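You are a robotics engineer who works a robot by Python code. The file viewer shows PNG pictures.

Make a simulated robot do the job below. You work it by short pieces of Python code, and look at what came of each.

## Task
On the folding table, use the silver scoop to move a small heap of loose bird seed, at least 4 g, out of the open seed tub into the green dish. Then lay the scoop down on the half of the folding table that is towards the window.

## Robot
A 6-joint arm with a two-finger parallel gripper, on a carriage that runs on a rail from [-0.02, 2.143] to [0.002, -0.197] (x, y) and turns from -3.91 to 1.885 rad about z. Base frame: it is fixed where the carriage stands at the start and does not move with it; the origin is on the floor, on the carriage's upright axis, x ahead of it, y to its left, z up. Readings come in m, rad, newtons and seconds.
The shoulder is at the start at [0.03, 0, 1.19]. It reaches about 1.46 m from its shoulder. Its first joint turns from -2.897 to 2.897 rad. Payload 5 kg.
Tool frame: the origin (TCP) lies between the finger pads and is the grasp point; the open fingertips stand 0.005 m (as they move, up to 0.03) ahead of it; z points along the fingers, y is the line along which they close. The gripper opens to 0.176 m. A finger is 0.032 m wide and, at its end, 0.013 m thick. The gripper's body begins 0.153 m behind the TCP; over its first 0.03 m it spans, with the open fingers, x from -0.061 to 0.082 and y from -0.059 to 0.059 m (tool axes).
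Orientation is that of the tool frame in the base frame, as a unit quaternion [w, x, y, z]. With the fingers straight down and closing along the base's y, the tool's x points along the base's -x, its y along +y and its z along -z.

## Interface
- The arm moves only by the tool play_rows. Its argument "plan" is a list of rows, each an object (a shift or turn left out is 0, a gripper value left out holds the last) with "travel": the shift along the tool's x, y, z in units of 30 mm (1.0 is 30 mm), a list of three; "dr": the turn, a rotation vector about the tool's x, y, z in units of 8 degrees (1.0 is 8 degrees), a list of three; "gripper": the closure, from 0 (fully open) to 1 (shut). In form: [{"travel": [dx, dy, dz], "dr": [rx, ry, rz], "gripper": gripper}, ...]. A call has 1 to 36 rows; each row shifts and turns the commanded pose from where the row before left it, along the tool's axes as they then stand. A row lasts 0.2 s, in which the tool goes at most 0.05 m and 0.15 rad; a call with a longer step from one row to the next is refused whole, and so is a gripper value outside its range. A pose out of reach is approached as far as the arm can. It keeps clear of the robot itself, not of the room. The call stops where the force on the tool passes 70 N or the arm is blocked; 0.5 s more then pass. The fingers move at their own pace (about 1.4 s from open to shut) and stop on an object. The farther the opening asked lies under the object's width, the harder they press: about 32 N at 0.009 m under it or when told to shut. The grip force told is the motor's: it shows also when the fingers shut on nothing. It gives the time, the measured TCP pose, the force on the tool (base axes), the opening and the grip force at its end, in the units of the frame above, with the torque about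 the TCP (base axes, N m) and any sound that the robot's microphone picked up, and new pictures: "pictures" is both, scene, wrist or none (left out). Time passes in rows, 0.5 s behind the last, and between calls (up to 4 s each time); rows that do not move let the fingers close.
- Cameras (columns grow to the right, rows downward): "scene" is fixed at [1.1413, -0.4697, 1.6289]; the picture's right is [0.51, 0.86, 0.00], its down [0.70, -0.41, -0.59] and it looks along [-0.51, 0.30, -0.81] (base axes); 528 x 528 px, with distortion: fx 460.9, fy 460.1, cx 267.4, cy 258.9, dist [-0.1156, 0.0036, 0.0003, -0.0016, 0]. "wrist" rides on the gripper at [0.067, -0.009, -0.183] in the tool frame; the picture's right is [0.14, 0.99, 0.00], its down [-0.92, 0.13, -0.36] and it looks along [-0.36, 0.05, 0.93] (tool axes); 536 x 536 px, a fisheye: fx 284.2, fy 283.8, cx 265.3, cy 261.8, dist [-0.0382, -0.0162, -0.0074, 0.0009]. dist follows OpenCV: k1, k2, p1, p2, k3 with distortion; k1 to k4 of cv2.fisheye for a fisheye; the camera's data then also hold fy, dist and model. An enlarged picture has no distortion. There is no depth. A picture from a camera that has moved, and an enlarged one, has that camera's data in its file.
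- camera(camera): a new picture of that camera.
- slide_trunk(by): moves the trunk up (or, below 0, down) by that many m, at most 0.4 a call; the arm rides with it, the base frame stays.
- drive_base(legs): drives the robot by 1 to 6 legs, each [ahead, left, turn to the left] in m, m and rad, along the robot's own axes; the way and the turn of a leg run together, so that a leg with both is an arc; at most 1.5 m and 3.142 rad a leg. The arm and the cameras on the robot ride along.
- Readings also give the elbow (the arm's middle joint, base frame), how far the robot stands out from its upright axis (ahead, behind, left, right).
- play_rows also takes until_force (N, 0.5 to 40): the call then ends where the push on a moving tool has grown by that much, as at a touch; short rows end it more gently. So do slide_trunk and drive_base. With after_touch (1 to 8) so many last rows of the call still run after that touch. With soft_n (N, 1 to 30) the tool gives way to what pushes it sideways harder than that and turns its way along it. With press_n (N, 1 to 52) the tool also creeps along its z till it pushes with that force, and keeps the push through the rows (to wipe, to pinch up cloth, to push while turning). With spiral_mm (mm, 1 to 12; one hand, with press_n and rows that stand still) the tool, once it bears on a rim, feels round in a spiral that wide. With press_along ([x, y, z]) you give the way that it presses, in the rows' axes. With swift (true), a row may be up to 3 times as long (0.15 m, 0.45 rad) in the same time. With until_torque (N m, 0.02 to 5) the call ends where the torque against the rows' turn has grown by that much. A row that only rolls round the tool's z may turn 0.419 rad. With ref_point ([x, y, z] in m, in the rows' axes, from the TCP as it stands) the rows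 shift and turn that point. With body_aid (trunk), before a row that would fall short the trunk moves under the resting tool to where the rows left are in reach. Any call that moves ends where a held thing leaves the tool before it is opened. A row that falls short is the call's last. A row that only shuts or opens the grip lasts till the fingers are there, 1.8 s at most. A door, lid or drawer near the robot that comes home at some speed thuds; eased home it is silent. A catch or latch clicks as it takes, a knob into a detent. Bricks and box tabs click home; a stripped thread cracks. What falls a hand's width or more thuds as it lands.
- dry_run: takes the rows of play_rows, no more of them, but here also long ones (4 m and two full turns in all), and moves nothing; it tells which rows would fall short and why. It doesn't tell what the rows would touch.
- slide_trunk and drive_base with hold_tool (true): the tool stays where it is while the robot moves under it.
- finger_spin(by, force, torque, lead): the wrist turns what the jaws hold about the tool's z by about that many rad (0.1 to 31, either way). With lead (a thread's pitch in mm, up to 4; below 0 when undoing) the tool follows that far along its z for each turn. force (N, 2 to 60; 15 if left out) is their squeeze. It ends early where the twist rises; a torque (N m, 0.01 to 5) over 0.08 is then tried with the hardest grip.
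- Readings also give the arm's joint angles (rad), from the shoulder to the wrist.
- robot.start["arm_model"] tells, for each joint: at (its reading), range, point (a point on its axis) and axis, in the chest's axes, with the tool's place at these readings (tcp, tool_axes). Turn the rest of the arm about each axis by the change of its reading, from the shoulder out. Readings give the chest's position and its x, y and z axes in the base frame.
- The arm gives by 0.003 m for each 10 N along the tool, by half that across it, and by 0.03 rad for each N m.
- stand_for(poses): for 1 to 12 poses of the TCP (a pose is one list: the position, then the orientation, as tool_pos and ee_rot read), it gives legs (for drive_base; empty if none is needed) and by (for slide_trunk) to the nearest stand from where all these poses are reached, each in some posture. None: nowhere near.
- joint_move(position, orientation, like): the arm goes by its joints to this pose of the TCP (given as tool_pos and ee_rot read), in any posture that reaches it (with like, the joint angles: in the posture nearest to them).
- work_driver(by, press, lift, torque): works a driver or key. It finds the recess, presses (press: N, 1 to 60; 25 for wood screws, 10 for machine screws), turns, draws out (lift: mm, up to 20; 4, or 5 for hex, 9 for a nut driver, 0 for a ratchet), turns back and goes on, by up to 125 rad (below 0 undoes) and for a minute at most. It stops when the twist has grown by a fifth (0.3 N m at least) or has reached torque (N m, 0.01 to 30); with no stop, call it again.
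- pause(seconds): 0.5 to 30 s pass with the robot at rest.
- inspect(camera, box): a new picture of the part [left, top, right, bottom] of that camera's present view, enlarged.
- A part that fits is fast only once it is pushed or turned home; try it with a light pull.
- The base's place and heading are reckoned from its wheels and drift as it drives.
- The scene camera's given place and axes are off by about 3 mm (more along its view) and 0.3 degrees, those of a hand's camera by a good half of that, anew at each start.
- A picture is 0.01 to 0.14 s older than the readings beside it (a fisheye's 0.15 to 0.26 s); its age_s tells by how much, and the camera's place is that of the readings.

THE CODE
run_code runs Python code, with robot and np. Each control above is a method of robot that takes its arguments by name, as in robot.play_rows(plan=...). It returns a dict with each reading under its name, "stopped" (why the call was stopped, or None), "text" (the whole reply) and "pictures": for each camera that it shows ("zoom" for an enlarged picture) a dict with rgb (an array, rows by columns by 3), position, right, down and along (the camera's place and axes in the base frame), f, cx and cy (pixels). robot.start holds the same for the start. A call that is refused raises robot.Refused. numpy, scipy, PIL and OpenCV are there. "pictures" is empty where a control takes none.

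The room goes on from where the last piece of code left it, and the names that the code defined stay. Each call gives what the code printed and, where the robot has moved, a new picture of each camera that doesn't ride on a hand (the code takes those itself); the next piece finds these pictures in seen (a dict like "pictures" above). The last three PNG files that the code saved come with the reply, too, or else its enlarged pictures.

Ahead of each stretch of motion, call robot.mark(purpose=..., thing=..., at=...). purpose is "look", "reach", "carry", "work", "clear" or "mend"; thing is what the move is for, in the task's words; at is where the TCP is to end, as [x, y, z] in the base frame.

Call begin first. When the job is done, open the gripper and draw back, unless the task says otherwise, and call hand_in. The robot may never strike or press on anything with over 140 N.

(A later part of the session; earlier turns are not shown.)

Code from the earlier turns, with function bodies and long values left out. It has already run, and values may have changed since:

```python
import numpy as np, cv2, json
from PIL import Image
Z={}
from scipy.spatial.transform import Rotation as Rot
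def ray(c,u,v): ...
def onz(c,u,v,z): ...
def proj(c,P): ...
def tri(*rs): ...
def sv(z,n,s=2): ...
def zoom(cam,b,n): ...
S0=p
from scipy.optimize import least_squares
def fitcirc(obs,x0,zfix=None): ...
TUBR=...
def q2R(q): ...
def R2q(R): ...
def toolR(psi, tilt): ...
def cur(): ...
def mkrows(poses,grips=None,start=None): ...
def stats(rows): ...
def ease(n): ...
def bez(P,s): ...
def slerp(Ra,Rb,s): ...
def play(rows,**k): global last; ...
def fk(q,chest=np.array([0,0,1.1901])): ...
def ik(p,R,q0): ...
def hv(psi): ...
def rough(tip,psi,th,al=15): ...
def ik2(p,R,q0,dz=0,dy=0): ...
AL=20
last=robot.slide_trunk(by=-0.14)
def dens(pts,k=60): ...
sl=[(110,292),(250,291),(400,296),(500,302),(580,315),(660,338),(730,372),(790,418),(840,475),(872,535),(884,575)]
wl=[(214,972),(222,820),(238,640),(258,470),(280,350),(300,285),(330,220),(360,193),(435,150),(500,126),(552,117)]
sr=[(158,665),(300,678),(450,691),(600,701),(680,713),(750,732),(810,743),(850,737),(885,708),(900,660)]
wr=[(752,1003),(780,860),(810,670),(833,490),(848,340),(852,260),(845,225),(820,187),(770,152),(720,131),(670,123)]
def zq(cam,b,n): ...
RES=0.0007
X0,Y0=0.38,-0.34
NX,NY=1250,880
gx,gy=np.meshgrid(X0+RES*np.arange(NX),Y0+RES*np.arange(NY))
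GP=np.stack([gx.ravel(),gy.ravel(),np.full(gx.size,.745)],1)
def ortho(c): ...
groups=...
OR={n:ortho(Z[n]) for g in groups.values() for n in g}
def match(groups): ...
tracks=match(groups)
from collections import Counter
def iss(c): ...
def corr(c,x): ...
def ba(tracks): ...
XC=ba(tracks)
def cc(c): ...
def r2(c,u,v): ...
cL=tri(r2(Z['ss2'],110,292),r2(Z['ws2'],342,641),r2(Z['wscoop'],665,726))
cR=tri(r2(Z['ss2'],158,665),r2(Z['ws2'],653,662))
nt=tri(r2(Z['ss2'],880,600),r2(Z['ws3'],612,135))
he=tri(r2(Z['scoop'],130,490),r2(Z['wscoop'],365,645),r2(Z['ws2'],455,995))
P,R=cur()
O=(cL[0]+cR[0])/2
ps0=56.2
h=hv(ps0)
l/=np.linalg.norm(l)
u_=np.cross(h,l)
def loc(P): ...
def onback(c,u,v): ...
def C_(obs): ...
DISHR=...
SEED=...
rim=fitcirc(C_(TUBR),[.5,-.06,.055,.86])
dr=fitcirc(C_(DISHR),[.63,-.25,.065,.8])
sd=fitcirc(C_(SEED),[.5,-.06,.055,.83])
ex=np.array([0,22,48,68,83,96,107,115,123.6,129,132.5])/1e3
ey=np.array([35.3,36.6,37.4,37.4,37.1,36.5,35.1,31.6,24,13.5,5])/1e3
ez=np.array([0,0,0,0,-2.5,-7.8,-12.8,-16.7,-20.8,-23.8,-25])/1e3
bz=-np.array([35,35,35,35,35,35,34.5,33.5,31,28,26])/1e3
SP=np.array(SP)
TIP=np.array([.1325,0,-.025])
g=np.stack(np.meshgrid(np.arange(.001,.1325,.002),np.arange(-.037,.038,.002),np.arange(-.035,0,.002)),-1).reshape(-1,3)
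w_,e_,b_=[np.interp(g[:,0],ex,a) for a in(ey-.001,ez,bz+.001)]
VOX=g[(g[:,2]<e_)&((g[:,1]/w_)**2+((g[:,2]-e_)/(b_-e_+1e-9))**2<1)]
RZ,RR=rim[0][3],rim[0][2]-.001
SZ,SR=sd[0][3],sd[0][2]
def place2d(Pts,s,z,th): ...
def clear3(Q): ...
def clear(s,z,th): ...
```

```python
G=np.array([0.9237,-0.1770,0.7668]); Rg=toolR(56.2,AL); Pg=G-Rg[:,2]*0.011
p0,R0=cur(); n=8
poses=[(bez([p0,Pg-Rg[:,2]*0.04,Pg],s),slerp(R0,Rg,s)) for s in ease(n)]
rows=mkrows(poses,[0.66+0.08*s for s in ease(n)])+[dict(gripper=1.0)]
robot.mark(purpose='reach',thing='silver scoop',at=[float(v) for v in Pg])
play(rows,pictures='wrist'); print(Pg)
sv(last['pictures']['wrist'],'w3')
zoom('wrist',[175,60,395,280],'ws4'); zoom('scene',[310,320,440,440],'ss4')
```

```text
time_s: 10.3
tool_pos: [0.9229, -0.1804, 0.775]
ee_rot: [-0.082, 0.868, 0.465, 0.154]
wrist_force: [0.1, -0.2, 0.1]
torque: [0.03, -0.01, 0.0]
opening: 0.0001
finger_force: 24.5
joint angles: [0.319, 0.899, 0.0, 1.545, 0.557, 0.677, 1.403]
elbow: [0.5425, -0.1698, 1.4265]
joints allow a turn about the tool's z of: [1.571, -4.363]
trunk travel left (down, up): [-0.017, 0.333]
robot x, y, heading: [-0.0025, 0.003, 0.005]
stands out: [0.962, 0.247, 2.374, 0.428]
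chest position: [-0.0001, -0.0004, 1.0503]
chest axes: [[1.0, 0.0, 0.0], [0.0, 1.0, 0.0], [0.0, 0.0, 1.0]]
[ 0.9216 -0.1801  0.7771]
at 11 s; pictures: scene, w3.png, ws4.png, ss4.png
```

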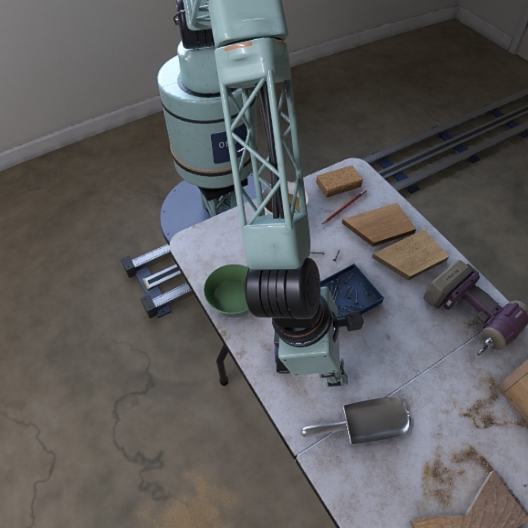

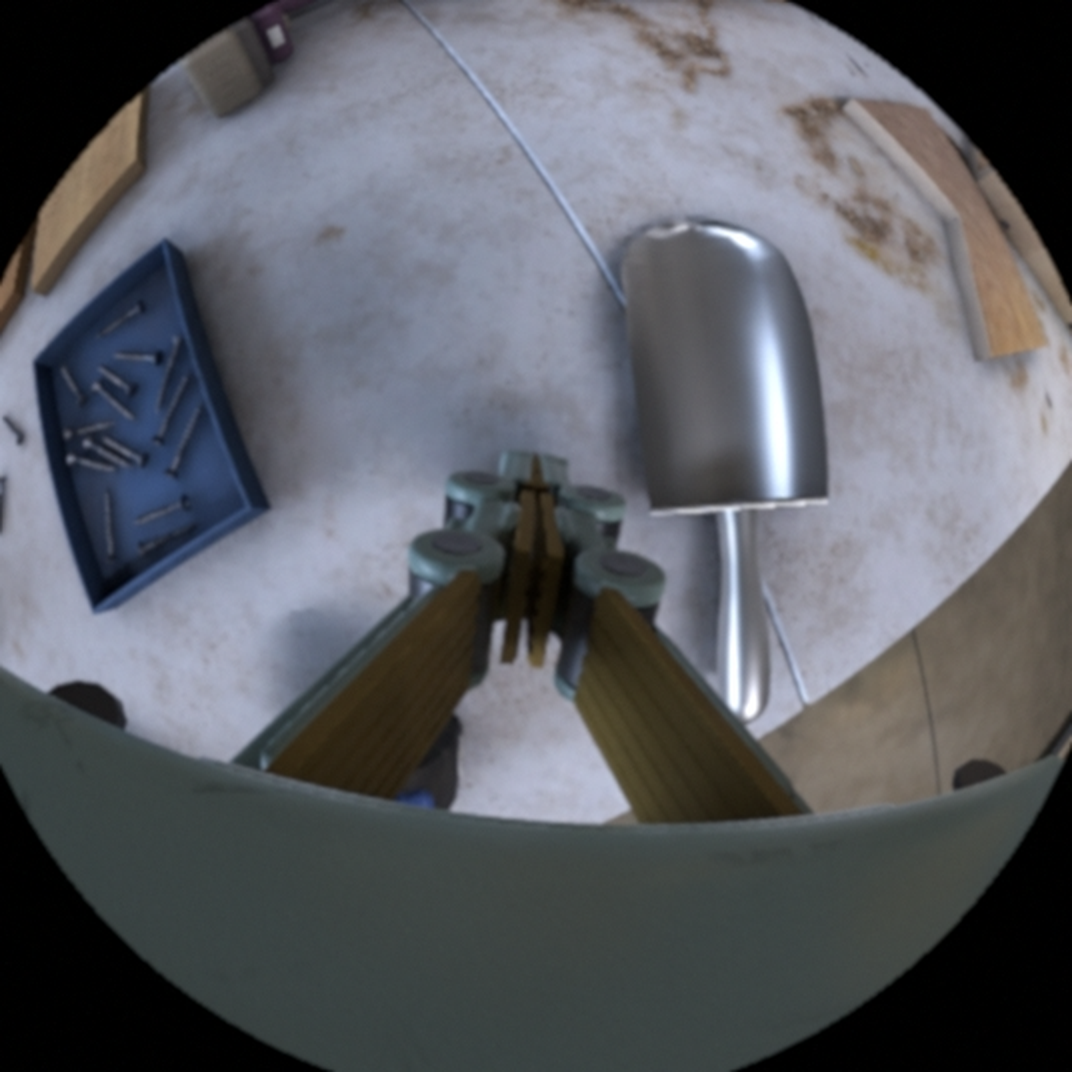

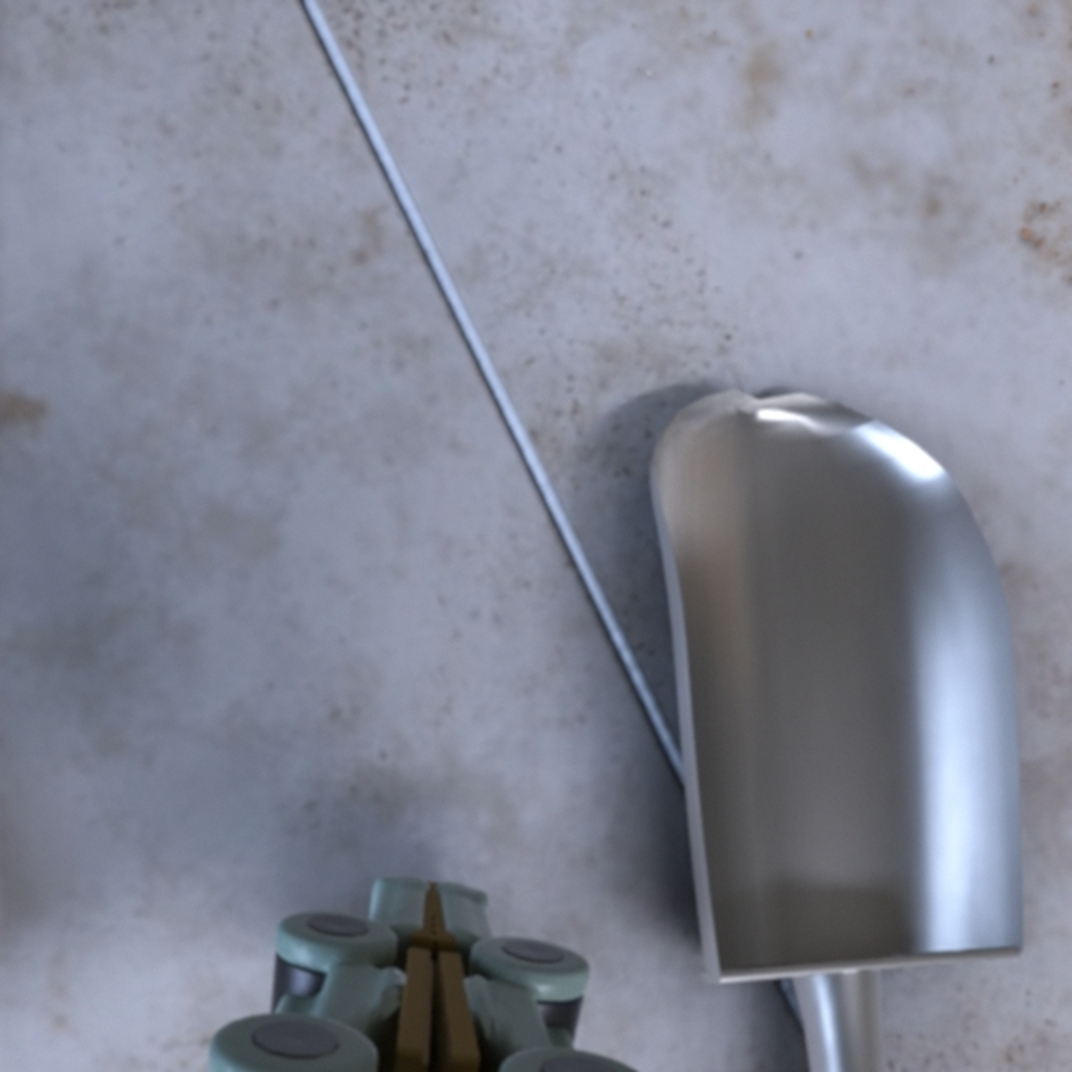

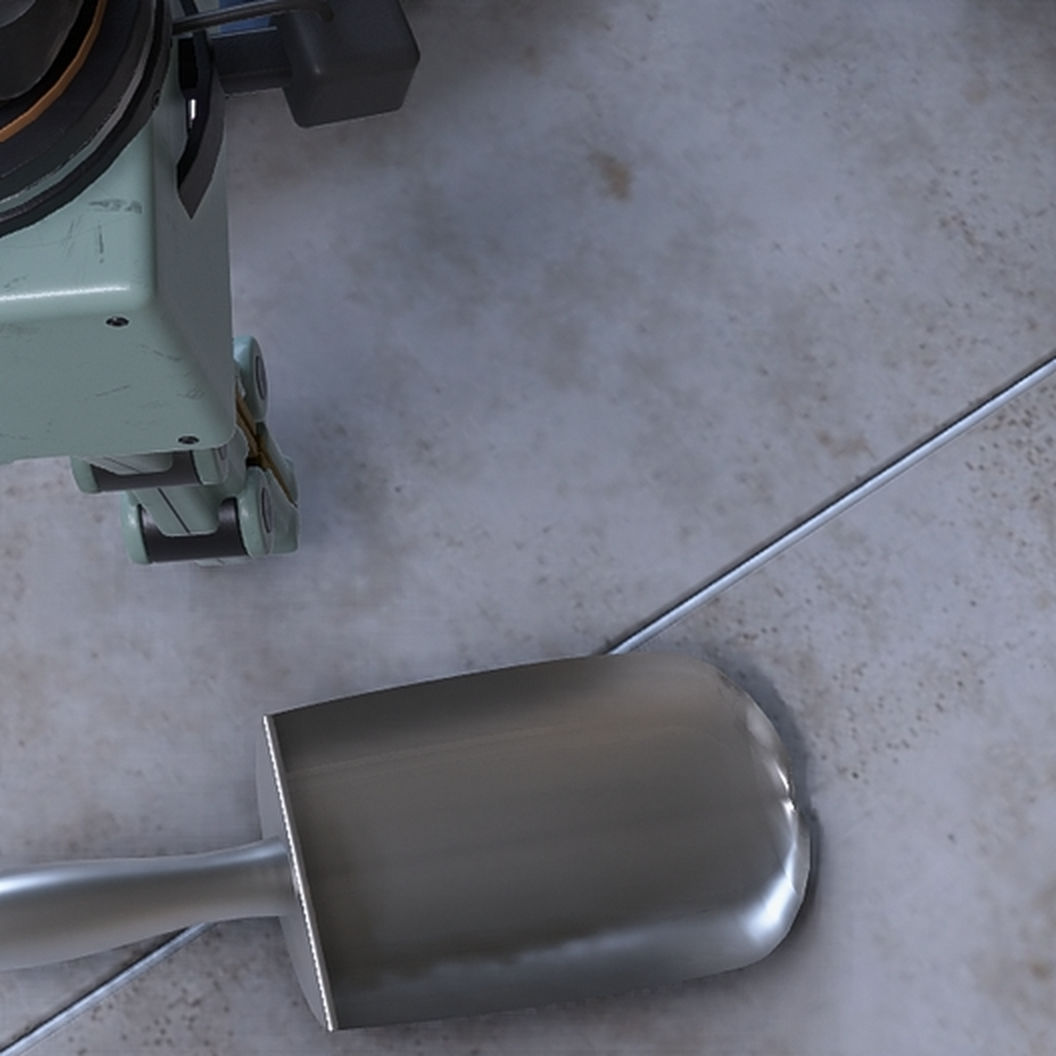

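```python
zoom('wrist',[290,220,450,380],'ws5'); zoom('scene',[292,365,422,485],'ss5')
a=robot.camera(camera='scene')['pictures']['scene']['rgb']
d=np.abs(a.astype(int)-S0['rgb']).max(2)
Image.fromarray(np.clip(d*4,0,255).astype('u1')).resize((1056,1056)).save('diff.png')
```

```text
at 11 s; pictures: ws5.png, ss5.png, diff.png
```

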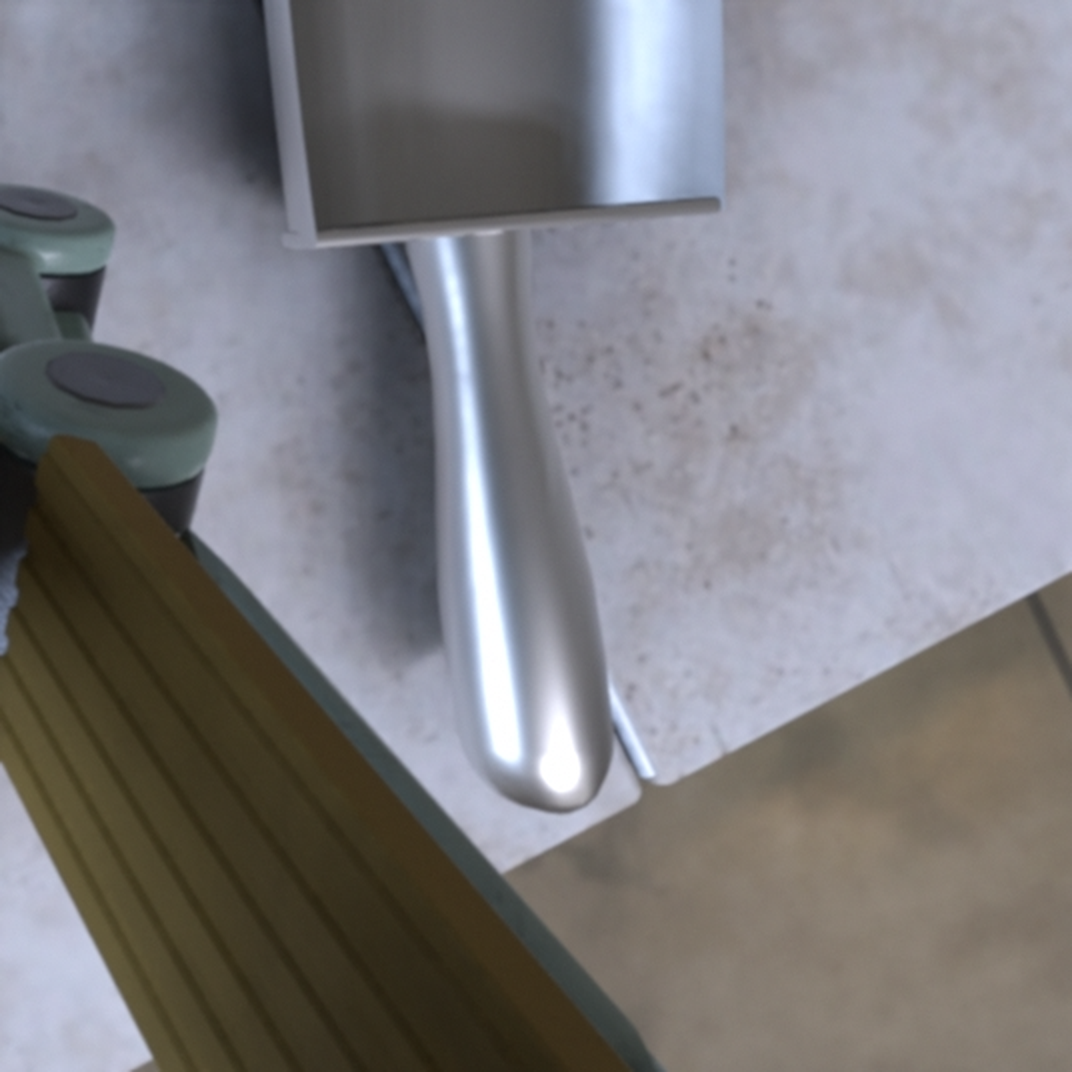

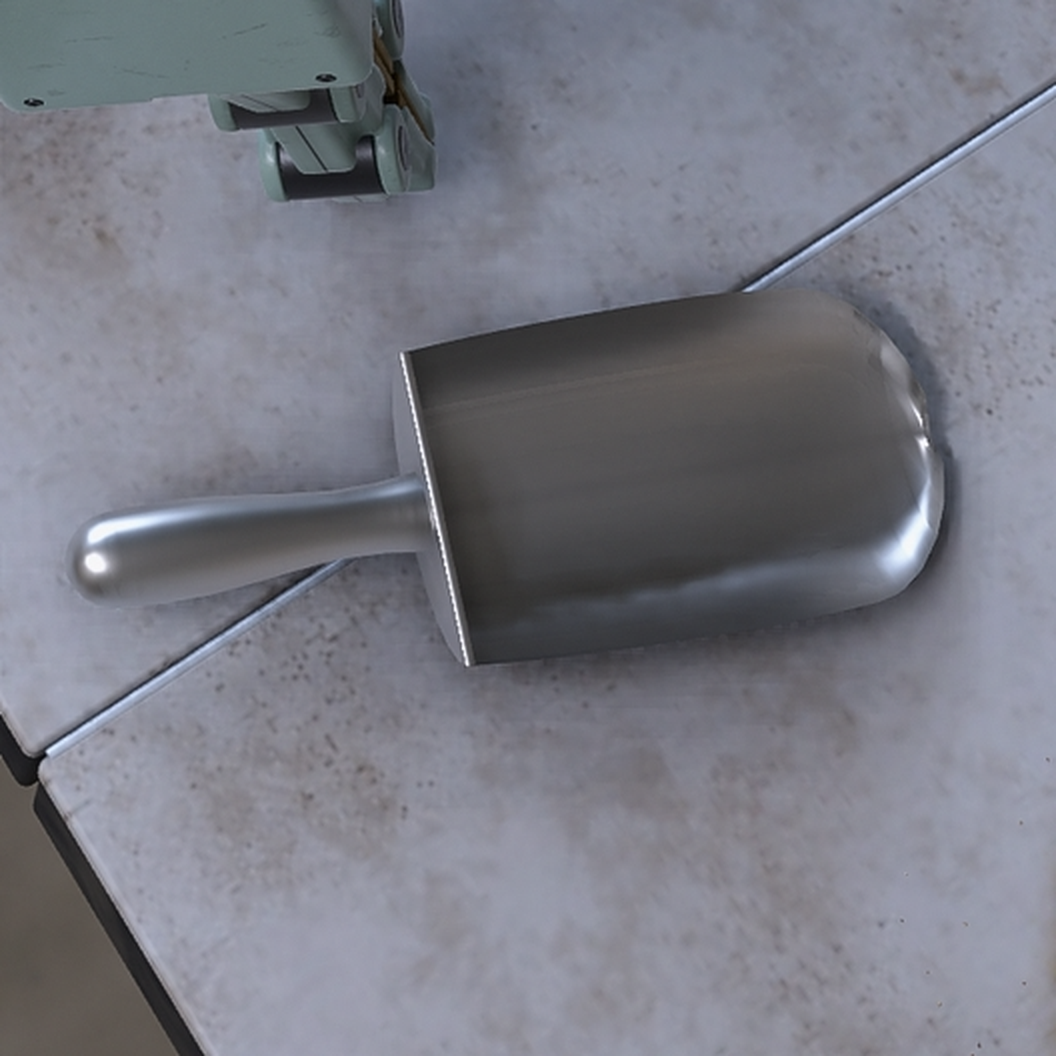

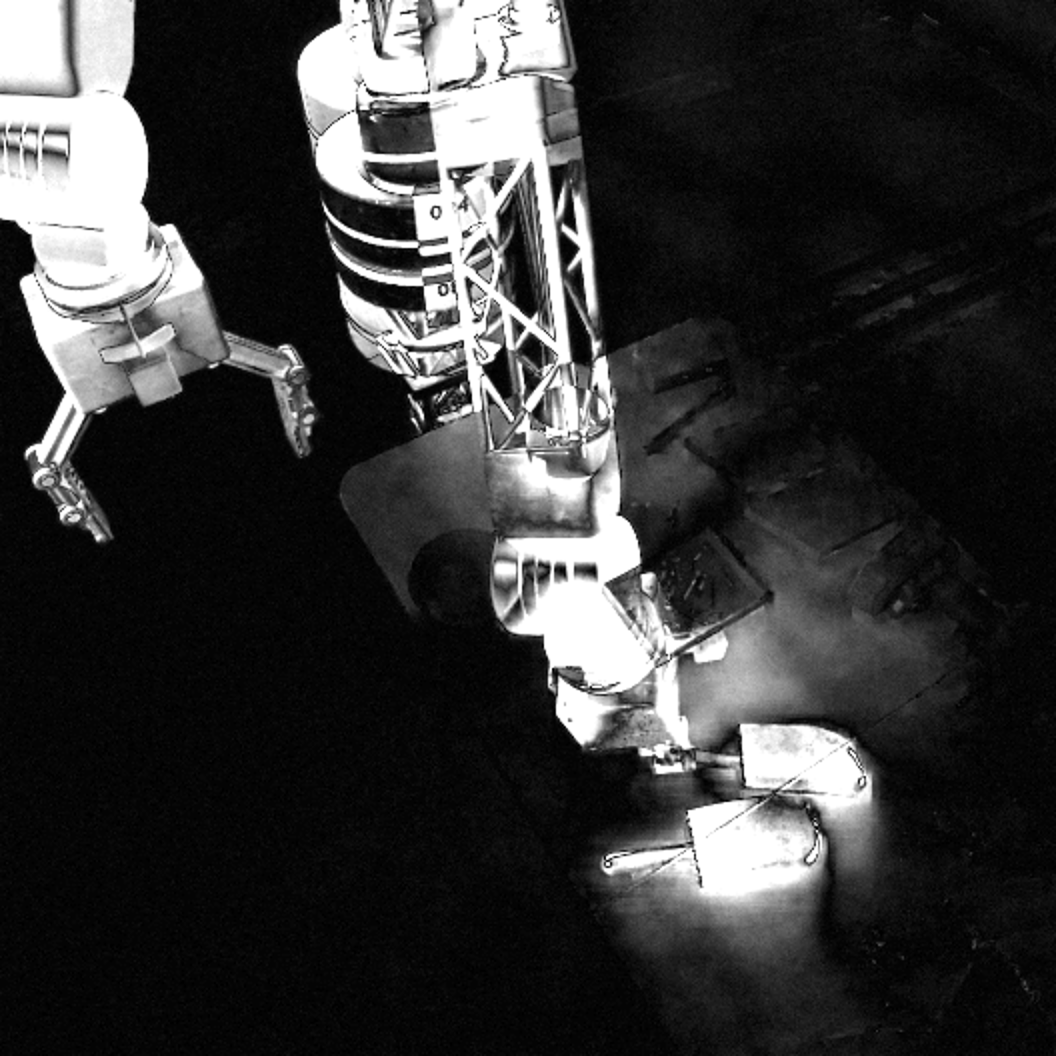

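```python
cL=tri(r2(Z['ss5'],402,352),r2(Z['ws5'],317,246));print('cL',cL)
cR=tri(r2(Z['ss5'],468,666),r2(Z['ws5'],721,210));print('cR',cR)
nt=tri(r2(Z['ss5'],928,432),r2(Z['ws4'],755,397));print('notch',nt)
he=tri(r2(Z['ss5'],116,557),r2(Z['ws5'],538,730));print('hend',he)
O=(cL[0]+cR[0])/2
print(O,np.linalg.norm(cL[0]-cR[0]),np.degrees(np.arctan2(*(nt[0]-he[0])[[1,0]])),np.degrees(np.arctan2(*(O-he[0])[[1,0]])),np.degrees(np.arctan2(*(cL[0]-cR[0])[[1,0]]))-90)
Hs=[]
for (a,b,v) in [(412,531,260),(429,536,360),(436,562,470),(440,592,580),(452,607,670)]:
    A=onz(cc(Z['ws5']),a/2,v/2,.7665);B=onz(cc(Z['ws5']),b/2,v/2,.7665);Hs.append((A+B)/2);print((A+B)/2,np.linalg.norm(A-B)*1000)
print(np.degrees(np.arctan2(*(Hs[0]-Hs[-1])[[1,0]])))
for (u,a,b) in [(400,478,552),(330,490,560),(250,495,580),(170,502,599)]:
    A=onz(cc(Z['ss5']),u/2,a/2,.7665);B=onz(cc(Z['ss5']),u/2,b/2,.7665);print((A+B)/2,np.linalg.norm(A-B)*1000)
P,R=cur()
o,d=r2(Z['ws4'],433,881); o=R.T@(o-P);d=R.T@d; print('fingertip',o+d*(0.0157-o[0])/d[0])
o,d=r2(Z['ws4'],433,948); o=R.T@(o-P);d=R.T@d; print('pad joint',o+d*(0.0157-o[0])/d[0])
```

```text
cL (array([ 0.9774, -0.2057,  0.7837]), [0.0004358164638322258, 0.00043581646383201853])
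cR (array([ 1.041 , -0.2308,  0.768 ]), [0.00027726936288336563, 0.0002772693628832366])
notch (array([ 1.052 , -0.0942,  0.7479]), [0.0006969956559714388, 0.0006969956559714071])
hend (array([ 0.9801, -0.288 ,  0.7708]), [0.0006447684417407137, 0.0006447684417408909])
[ 1.0092 -0.2183  0.7758] 0.07015118438044651 69.65711545185349 67.39156176329853 68.4570915805838
[ 1.0039 -0.2208  0.7665] 18.427383929205668
[ 0.9989 -0.2352  0.7665] 16.611777305079467
[ 0.9939 -0.2515  0.7665] 19.623673365945155
[ 0.989  -0.2678  0.7665] 23.74968538669265
[ 0.9849 -0.2813  0.7665] 24.282280061603668
72.58247443452694
[ 1.0051 -0.224   0.7665] 17.18800947964323
[ 0.9985 -0.2397  0.7665] 16.188127705999893
[ 0.9913 -0.2576  0.7665] 19.55615170860812
[ 0.9841 -0.2756  0.7665] 22.202955170424527
fingertip [0.0157 0.0004 0.0271]
pad joint [ 0.0157 -0.0002 -0.0208]
at 11 s; pictures: none, as the robot has not moved
```

```python
def rollR(psi,deg): return Rot.from_rotvec(hv(psi)*np.radians(deg)).as_matrix()
G=np.array([0.9850,-0.2758,0.770]); Rg=rollR(68.5,8)@toolR(68.5,AL); print(Rg[:,1]) 
Pg=G-Rg[:,2]*0.0125
p0,R0=cur(); n=15
poses=[(bez([p0,p0+[0,-.005,.095],Pg-Rg[:,2]*0.10,Pg-Rg[:,2]*0.06,Pg],s),slerp(R0,Rg,min(1,s*1.3))) for s in ease(n)]
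gr=[1,.92,.84,.76]+[.70]*(n-6)+[.72,.72]
for (P,R),g_ in zip(poses,gr): print(P,Rg.T@(P-Pg),g_)
rows=mkrows(poses,gr); print(stats(rows))
assert Rg[2,1]<0  # tool y points to the right, which lies lower
robot.mark(purpose='mend',thing='silver scoop',at=[float(v) for v in Pg])
play(rows,pictures='wrist'); print(Pg)
sv(last['pictures']['wrist'],'w3')
zoom('wrist',[175,90,375,290],'ws6')
```

```text
[ 0.9214 -0.3629 -0.1392]
[ 0.923  -0.1808  0.7798] [ 0.0606 -0.093   0.038 ] 1
[ 0.9237 -0.183   0.7922] [ 0.0632 -0.0932  0.0256] 0.92
[ 0.9264 -0.1895  0.8089] [ 0.0643 -0.0907  0.0077] 0.84
[ 0.9318 -0.2018  0.826 ] [ 0.0617 -0.0837 -0.0127] 0.76
[ 0.94   -0.2195  0.8404] [ 0.0546 -0.0717 -0.0325] 0.7
[ 0.9501 -0.2403  0.8497] [ 0.0439 -0.0561 -0.0488] 0.7
[ 0.9605 -0.2607  0.8529] [ 0.0315 -0.0396 -0.0592] 0.7
[ 0.9698 -0.2773  0.85  ] [ 0.0199 -0.0246 -0.0625] 0.7
[ 0.9768 -0.288   0.842 ] [ 0.0108 -0.0132 -0.0589] 0.7
[ 0.9813 -0.2924  0.8303] [ 0.0048 -0.0058 -0.0497] 0.7
[ 0.9837 -0.2918  0.8168] [ 0.0016 -0.0019 -0.037 ] 0.7
[ 0.9846 -0.2885  0.8035] [ 0.0004 -0.0004 -0.0234] 0.7
[ 0.9849 -0.2845  0.7922] [ 0.     -0.     -0.0113] 0.7
[ 0.9849 -0.2815  0.7845] [ 0.    -0.    -0.003] 0.72
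[ 0.985  -0.2804  0.7816] [0. 0. 0.] 0.72
(15, np.float64(0.024916241668598897), np.float64(0.03301714890440494))
time_s: 14.6
tool_pos: [0.9836, -0.2811, 0.7843]
ee_rot: [-0.155, 0.819, 0.543, 0.104]
wrist_force: [-0.5, 0.2, 0.2]
torque: [0.0, 0.02, 0.02]
opening: 0.049
finger_force: 0.2
joint angles: [0.4, 1.124, 0.0, 0.974, 0.37, 1.215, 1.412]
elbow: [0.5856, -0.2363, 1.2888]
joints allow a turn about the tool's z of: [1.571, -4.363]
trunk travel left (down, up): [-0.017, 0.333]
robot x, y, heading: [-0.0025, 0.003, 0.005]
stands out: [1.054, 0.247, 2.374, 0.473]
chest position: [-0.0002, -0.0004, 1.0503]
chest axes: [[1.0, 0.0, 0.0001], [0.0, 1.0, 0.0], [-0.0001, 0.0, 1.0]]
[ 0.985  -0.2804  0.7816]
at 15 s; pictures: scene, w3.png, ws6.png
```

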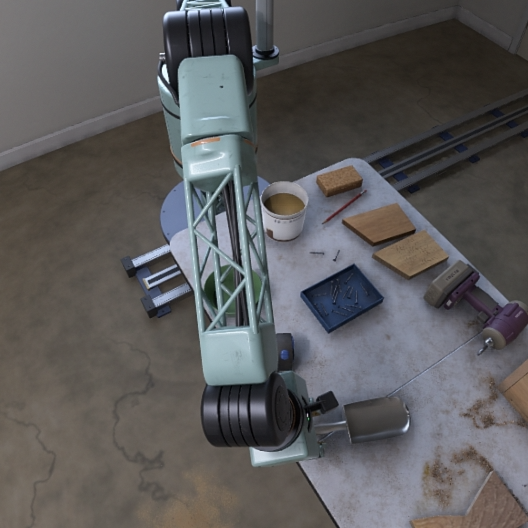

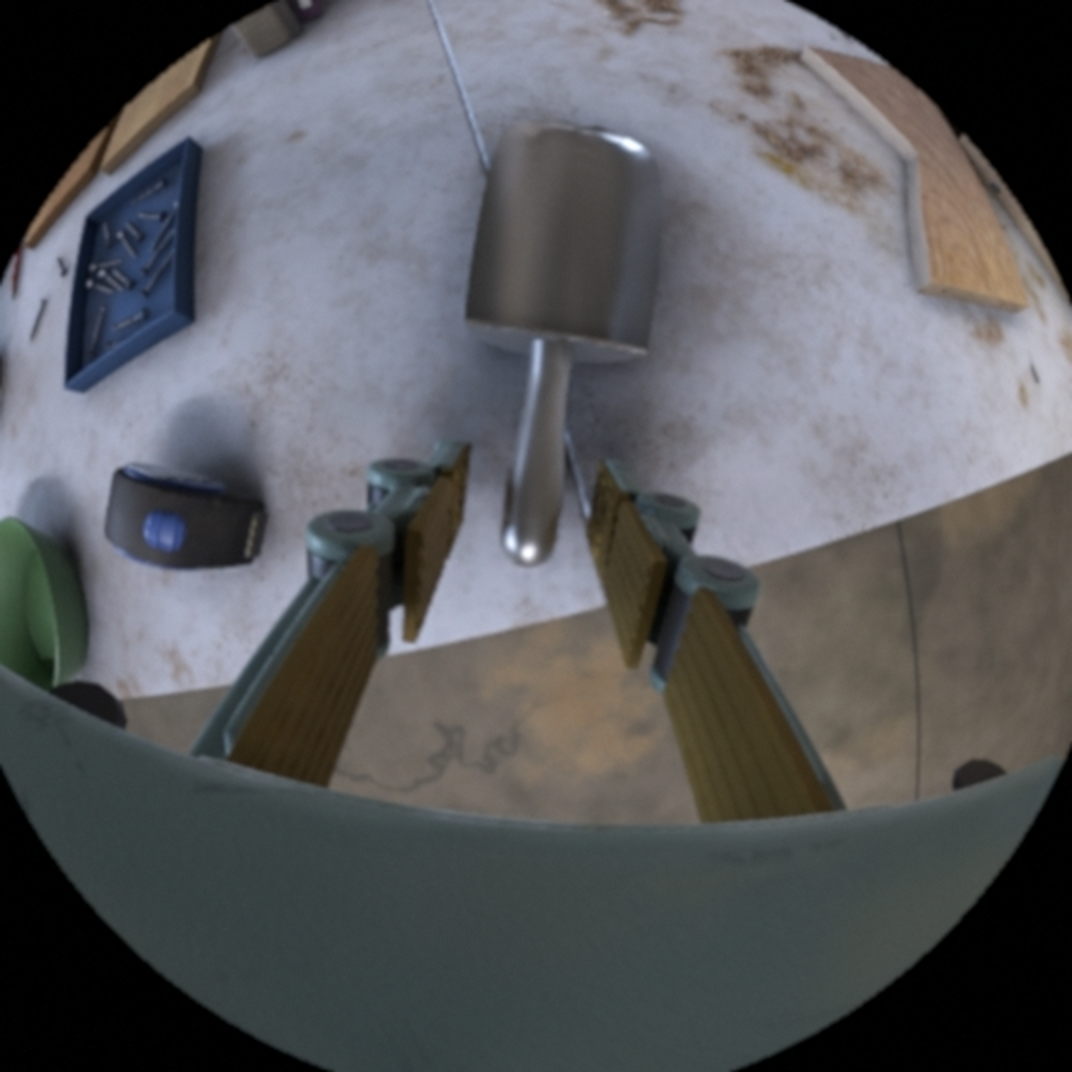

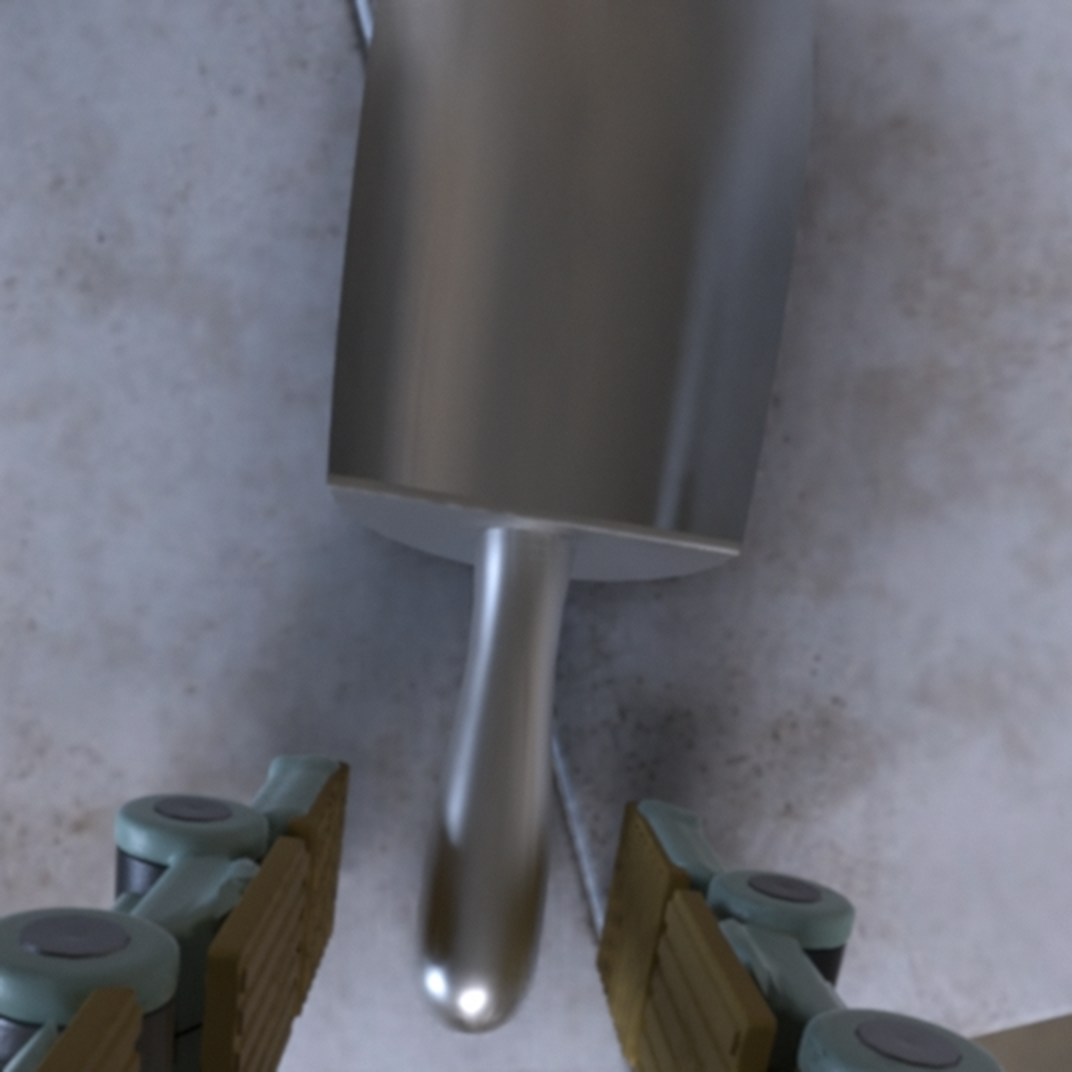

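```python
p0,R0=cur(); Pg2=Pg+Rg[:,2]*0.001
poses=[(p0+(Pg2-p0)*s,slerp(R0,Rg,s)) for s in (.6,1)]
rows=mkrows(poses,[.78,.85])+[dict(gripper=1.0)]
robot.mark(purpose='reach',thing='silver scoop',at=[float(v) for v in Pg2])
play(rows,pictures='wrist')
zoom('wrist',[160,50,400,290],'ws7'); zoom('scene',[292,365,422,485],'ss7')
```

```text
time_s: 15.6
tool_pos: [0.9851, -0.2803, 0.7807]
ee_rot: [-0.155, 0.818, 0.543, 0.105]
wrist_force: [-0.3, 0.5, 1.3]
torque: [0.03, -0.03, 0.0]
opening: 0.0215
finger_force: 31.5
joint angles: [0.4, 1.129, 0.0, 0.969, 0.372, 1.216, 1.41]
elbow: [0.5911, -0.2366, 1.2884]
joints allow a turn about the tool's z of: [1.571, -4.363]
trunk travel left (down, up): [-0.017, 0.333]
robot x, y, heading: [-0.0025, 0.003, 0.005]
stands out: [1.055, 0.247, 2.374, 0.473]
chest position: [-0.0001, -0.0004, 1.0503]
chest axes: [[1.0, 0.0, 0.0], [0.0, 1.0, 0.0], [0.0, 0.0, 1.0]]
at 16 s; pictures: scene, ws7.png, ss7.png
```

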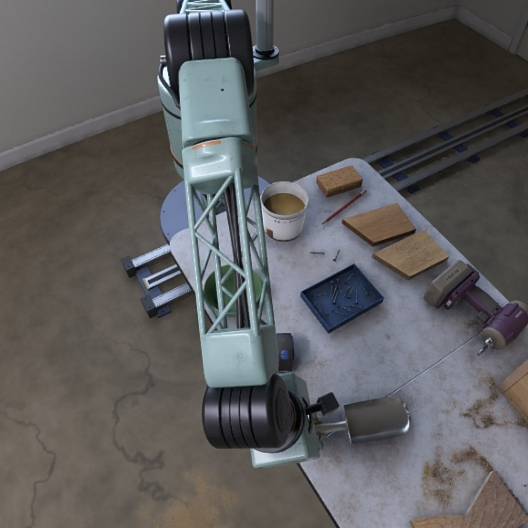

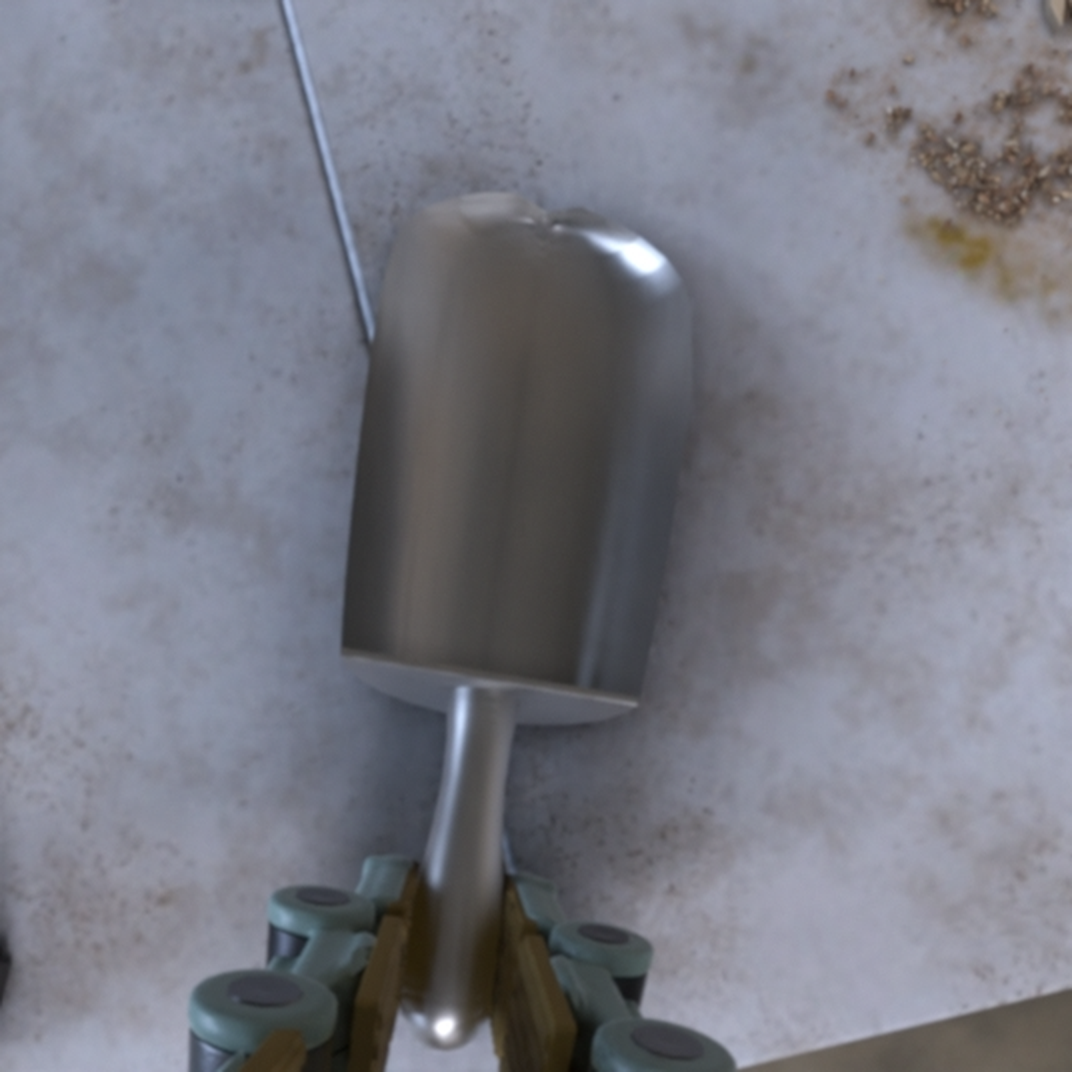

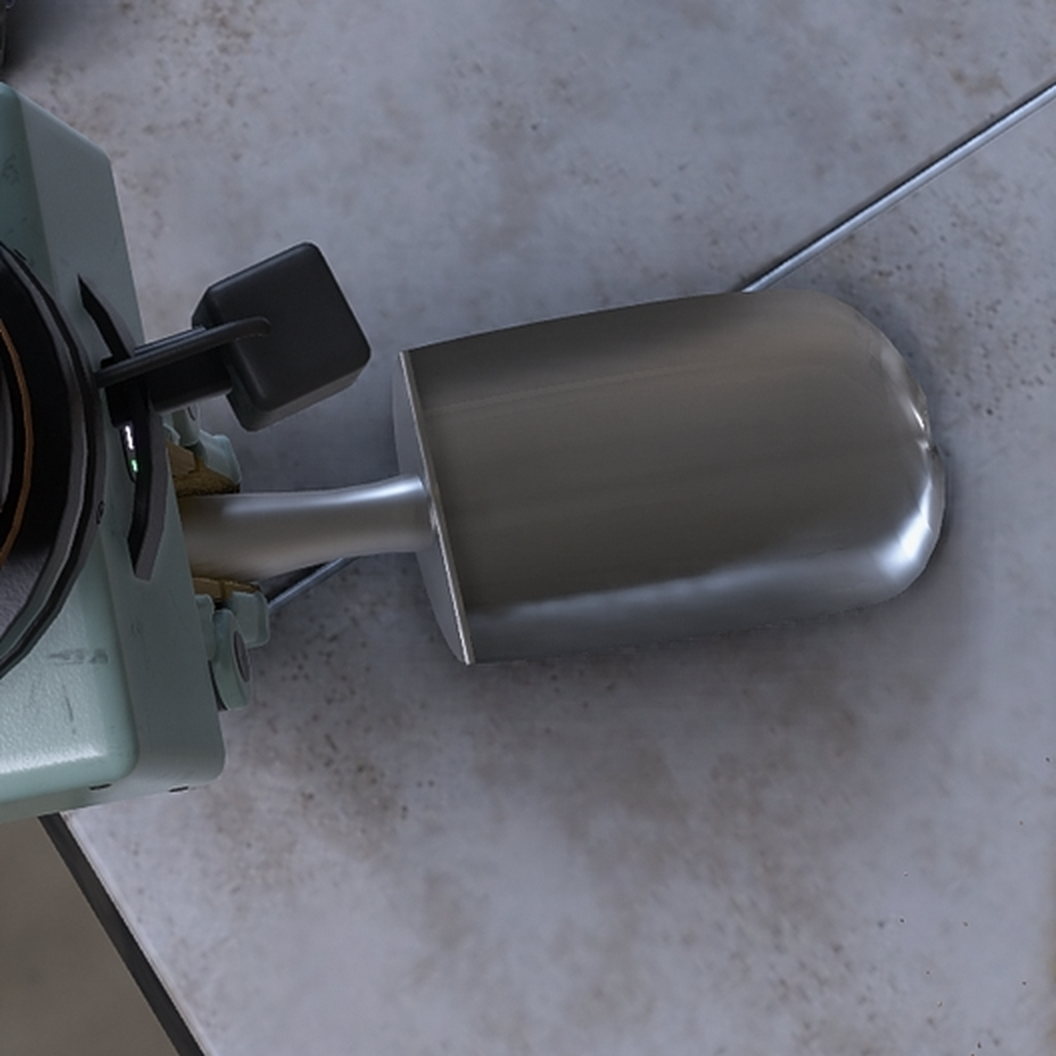

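```python
KP=np.array([[0,.0351,0],[0,-.0351,0],[.130,0,-.025]])
def kabsch(A,B):
    a,b=A.mean(0),B.mean(0);Rr=Rot.align_vectors(B-b,A-a)[0].as_matrix();return b-Rr@a,Rr
cL=tri(r2(Z['ss7'],402,351),r2(Z['ws7'],341,654));cR=tri(r2(Z['ss7'],467,664),r2(Z['ws7'],637,706));nt=tri(r2(Z['ss7'],929,432),r2(Z['ws7'],547,211),r2(Z['ws4'],755,397));print(cL,cR,nt)
Os,Rs=kabsch(KP,np.array([cL[0],cR[0],nt[0]]));print(Os,Rs,(KP@Rs.T+Os))
P,R=cur(); oT=R.T@(Os-P); RT=R.T@Rs; print(oT,RT)
GRASP=(P.copy(),R.copy(),Os.copy(),Rs.copy())
def scoopR(psi,th,roll=0): return Rot.from_euler('ZYX',[psi,th,roll],degrees=True).as_matrix()
def tcp_for(tip,psi,th,roll=0):
    S=scoopR(psi,th,roll); R=S@RT.T; return np.array(tip)-S@TIP-R@oT,R
def scoop_at(P,R): return P+R@oT,R@RT
def state(P=None,R=None):
    if P is None: P,R=cur()
    o,S=scoop_at(P,R); return o+S@TIP,Rot.from_matrix(S).as_euler('ZYX',degrees=True)
print(state())
TUB=rim[0][:2].copy(); DISH=dr[0][:2].copy()
for psi in (60,70,80,90):
    qq=np.array(last['joint angles']);print(psi)
    for s,z,th in [(.015,.875,55),(.02,.785,52),(.04,.795,40),(.045,.83,22),(.045,.87,0),(.045,.89,-8)]:
        P,R=tcp_for(np.r_[TUB,z]+hv(psi)*s,psi,th); qq,e=ik2(P,R,qq,-.14); print(P,qq)
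# view directions at the body edge in the entry pose
P,R=cur(); Wc=last['pictures']['wrist']
for psi in (60,75):
  P2,R2=tcp_for(np.r_[TUB,.875],psi,55)
  for u,v in [(2,200),(2,270),(2,325),(40,335),(100,370),(268,405),(430,400),(530,370),(533,270)]:
    d=R2@R.T@ray(Wc,u,v)[1]; print(psi,u,v,round(np.degrees(np.arctan2(d[1],d[0]))%360),round(np.degrees(np.arcsin(d[2]))))
```

```text
(array([ 0.9782, -0.207 ,  0.785 ]), [0.0011728722228624051, 0.0011728722228625168]) (array([ 1.0411, -0.2332,  0.7744]), [0.0004373521750713502, 0.0004373521750714281]) (array([ 1.0534, -0.0939,  0.7467]), [0.0014340585663101075, 0.0019212121973537423, 0.0009804433818919127])
[ 1.01   -0.2185  0.7793] [[ 0.3594 -0.9179  0.1683]
 [ 0.9315  0.3636 -0.0064]
 [-0.0553  0.159   0.9857]] [[ 0.9778 -0.2057  0.7849]
 [ 1.0422 -0.2312  0.7737]
 [ 1.0525 -0.0972  0.7475]]
[0.0622 0.0008 0.0241] [[ 0.9185  0.0098  0.3954]
 [ 0.0022 -0.9998  0.0197]
 [ 0.3955 -0.0172 -0.9183]]
(array([ 1.0534, -0.0949,  0.7473]), array([68.9028,  3.1728,  9.1643]))
60
[ 0.4851 -0.128   1.0511] [-0.049   0.2497 -0.      2.2019 -0.5413  1.0655  2.4859]
[ 0.4831 -0.1315  0.9558] [-0.0185  0.3569  0.      2.3    -0.5994  0.8401  2.5842]
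[ 0.4765 -0.143   0.9403] [ 0.1165  0.3034  0.      2.362  -0.4751  0.633   2.3729]
[ 0.4599 -0.1717  0.9255] [0.3946 0.2674 0.     2.4341 0.0498 0.4206 1.6451]
[ 0.4485 -0.1916  0.8926] [0.7165 0.3813 0.     2.4709 0.8878 0.5291 0.5437]
[ 0.4479 -0.1926  0.8846] [0.8051 0.4452 0.     2.4676 1.0074 0.6384 0.3399]
70
[ 0.4979 -0.1341  1.0511] [-0.0618  0.2314 -0.      2.2311 -0.6192  1.0003  2.3933]
[ 0.4965 -0.1379  0.9558] [-0.0277  0.3447  0.      2.3247 -0.6959  0.7842  2.5111]
[ 0.4919 -0.1503  0.9403] [ 0.1189  0.3034 -0.      2.362  -0.5315  0.5939  2.2495]
[ 0.4806 -0.1814  0.9255] [0.399  0.292  0.     2.3871 0.0546 0.447  1.4624]
[ 0.4728 -0.203   0.8926] [0.6916 0.4199 0.     2.3724 0.7288 0.6043 0.5638]
[ 0.4723 -0.2041  0.8846] [0.7678 0.4829 0.     2.3552 0.8284 0.7123 0.3995]
80
[ 0.5114 -0.1378  1.0511] [-0.07    0.2119  0.      2.2617 -0.697   0.9281  2.3016]
[ 0.5107 -0.1418  0.9558] [-0.033   0.332   0.      2.3505 -0.7972  0.723   2.4426]
[ 0.5084 -0.1548  0.9403] [ 0.1213  0.3037 -0.      2.3615 -0.5817  0.5512  2.1222]
[ 0.5027 -0.1875  0.9255] [0.3946 0.3167 0.     2.3394 0.0569 0.4743 1.2908]
[ 0.4987 -0.2101  0.8926] [0.656  0.4588 0.     2.2764 0.6062 0.6808 0.5555]
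[ 0.4985 -0.2113  0.8846] [ 0.7214  0.522  -0.      2.2466  0.6895  0.7919  0.4242]
90
[ 0.5254 -0.1391  1.0511] [-0.073   0.1917  0.      2.2927 -0.7747  0.8492  2.2103]
[ 0.5254 -0.1432  0.9558] [-0.034   0.319   0.      2.3767 -0.9048  0.6573  2.3796]
[ 0.5254 -0.1564  0.9403] [ 0.1235  0.3041  0.      2.3606 -0.624   0.5055  1.9893]
[ 0.5254 -0.1896  0.9255] [0.3828 0.3407 0.     2.2924 0.0573 0.5017 1.1284]
[ 0.5254 -0.2125  0.8926] [0.6127 0.4968 0.     2.1844 0.5079 0.7556 0.5276]
[ 0.5254 -0.2137  0.8846] [ 0.6684  0.5612 -0.      2.1429  0.5781  0.8722  0.4235]
60 2 200 177 -25
60 2 270 186 -15
60 2 325 191 -6
60 40 335 199 -9
60 100 370 214 -8
60 268 405 248 -8
60 430 400 280 -6
60 530 370 303 -3
60 533 270 309 -21
75 2 200 192 -25
75 2 270 201 -15
75 2 325 206 -6
75 40 335 214 -9
75 100 370 229 -8
75 268 405 263 -8
75 430 400 295 -6
75 530 370 318 -3
75 533 270 324 -21
at 16 s; pictures: none, as the robot has not moved
```

```python
PSI=70
t0,e0=state(); t1=np.r_[TUB,.872]+hv(PSI)*0.010; e1=np.array([PSI,52,0.])
n=22; poses=[]
for s in ease(n):
    tip=bez([t0,t0+[0,0,.15],t1+[.10,-.01,.06],t1],s); k=np.clip((s-.05)/.95,0,1); e=e0+(e1-e0)*(3*k*k-2*k**3)
    poses.append(tcp_for(tip,*e)); print(tip,e,poses[-1][0])
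rows=mkrows(poses); print(stats(rows)); print(robot.dry_run(plan=rows)['text'])
if stats(rows)[1]<.05:
    robot.mark(purpose='carry',thing='silver scoop',at=[float(v) for v in poses[-1][0]])
    play(rows,pictures='wrist'); CMD=poses[-1]; print(state(),t1)
    sv(robot.camera(camera='wrist')['pictures']['wrist'],'w4'); zoom('wrist',[160,50,400,290],'ws8'); zoom('scene',[215,115,345,245],'ss8')
```

```text
[ 1.0534 -0.0949  0.75  ] [68.9028  3.1728  9.1643] [ 0.9851 -0.2803  0.7834]
[ 1.0528 -0.0948  0.7576] [68.9028  3.1728  9.1643] [ 0.9844 -0.2802  0.791 ]
[ 1.0503 -0.0946  0.7693] [68.9028  3.1729  9.1643] [ 0.9819 -0.28    0.8026]
[ 1.0443 -0.0941  0.7839] [68.9077  3.391   9.1234] [ 0.976  -0.2794  0.8181]
[ 1.0332 -0.0932  0.8006] [68.9256  4.1887  8.9737] [ 0.965  -0.278   0.8374]
[ 1.0156 -0.0917  0.8181] [68.9609  5.7599  8.6788] [ 0.9479 -0.2755  0.8604]
[ 0.9909 -0.0896  0.8355] [69.0161  8.216   8.2178] [ 0.9239 -0.2715  0.8861]
[ 0.9589 -0.0868  0.8519] [69.0914 11.5687  7.5885] [ 0.8931 -0.2657  0.9138]
[ 0.9203 -0.0835  0.8665] [69.1849 15.7271  6.808 ] [ 0.8563 -0.2577  0.9421]
[ 0.8764 -0.0798  0.8788] [69.2923 20.5086  5.9106] [ 0.8148 -0.2475  0.9697]
[ 0.829  -0.0757  0.8884] [69.4081 25.6608  4.9436] [ 0.7705 -0.235   0.995 ]
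[ 0.7802 -0.0715  0.8951] [69.5257 30.892   3.9617] [ 0.7253 -0.221   1.0167]
[ 0.7322 -0.0673  0.8989] [69.6383 35.9052  3.0208] [ 0.6812 -0.2063  1.0339]
[ 0.6871 -0.0634  0.8999] [69.7401 40.4326  2.1711] [ 0.6399 -0.1919  1.0462]
[ 0.6467 -0.0598  0.8985] [69.8262 44.2668  1.4514] [ 0.6029 -0.1788  1.0537]
[ 0.6121 -0.0567  0.8953] [69.894  47.2832  0.8853] [ 0.5711 -0.1679  1.0569]
[ 0.584  -0.0541  0.8907] [69.9428 49.4531  0.478 ] [ 0.5451 -0.1595  1.0567]
[ 0.5625 -0.0522  0.8855] [69.974  50.8426  0.2172] [ 0.5249 -0.1537  1.0542]
[ 0.5471 -0.0507  0.8804] [69.991  51.5974  0.0756] [ 0.5103 -0.1501  1.0505]
[ 0.537  -0.0497  0.876 ] [69.9981 51.9134  0.0163] [ 0.5005 -0.1483  1.0467]
[ 0.5313 -0.0492  0.8731] [69.9999 51.9942  0.0011] [ 0.4949 -0.1475  1.0439]
[ 0.5295 -0.049   0.872 ] [70. 52.  0.] [ 0.493  -0.1473  1.0428]
(22, np.float64(0.05249749112110303), np.float64(0.09309669203372838))
every row is in reach
at 16 s; pictures: scene
```

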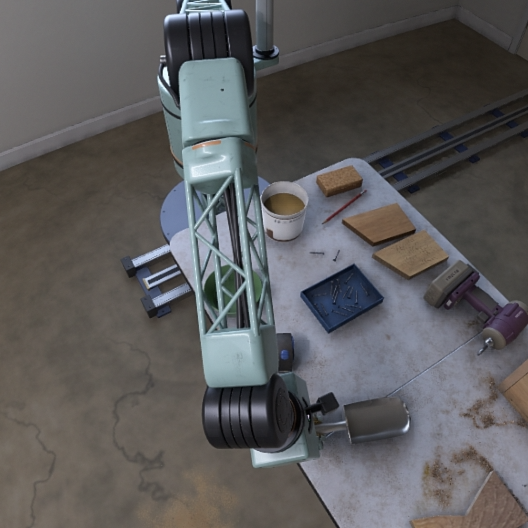

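```python
n=26; poses=[]
for s in ease(n):
    tip=bez([t0,t0+[0,0,.15],t1+[.10,-.01,.06],t1],s); k=np.clip((s-.05)/.95,0,1); e=e0+(e1-e0)*(3*k*k-2*k**3)
    poses.append(tcp_for(tip,*e))
rows=mkrows(poses); print(stats(rows))
robot.mark(purpose='carry',thing='silver scoop',at=[float(v) for v in poses[-1][0]])
play(rows,pictures='wrist'); CMD=poses[-1]; print(state(),t1)
sv(robot.camera(camera='wrist')['pictures']['wrist'],'w4'); zoom('wrist',[160,50,400,290],'ws8'); zoom('scene',[215,115,345,245],'ss8')
```

```text
(26, np.float64(0.044480523116640476), np.float64(0.07889569013371346))
time_s: 21.3
tool_pos: [0.4935, -0.1453, 1.0393]
ee_rot: [0.148, 0.791, 0.559, -0.199]
wrist_force: [-0.4, -0.7, -1.6]
torque: [-0.07, 0.01, -0.01]
opening: 0.0215
finger_force: 32.0
joint angles: [-0.016, 0.223, 0.0, 2.255, -0.604, 0.934, 2.356]
elbow: [0.2196, 0.0003, 1.6753]
joints allow a turn about the tool's z of: [0.524, -5.236]
trunk travel left (down, up): [-0.017, 0.333]
robot x, y, heading: [-0.0025, 0.003, 0.005]
stands out: [0.614, 0.247, 2.374, 0.428]
chest position: [-0.0001, -0.0004, 1.0503]
chest axes: [[1.0, 0.0, 0.0], [0.0, 1.0, 0.0], [0.0, 0.0, 1.0]]
(array([ 0.5306, -0.0473,  0.8685]), array([69.613 , 52.0051, -0.114 ])) [ 0.5295 -0.049   0.872 ]
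at 21 s; pictures: scene, w4.png, ws8.png, ss8.png
```

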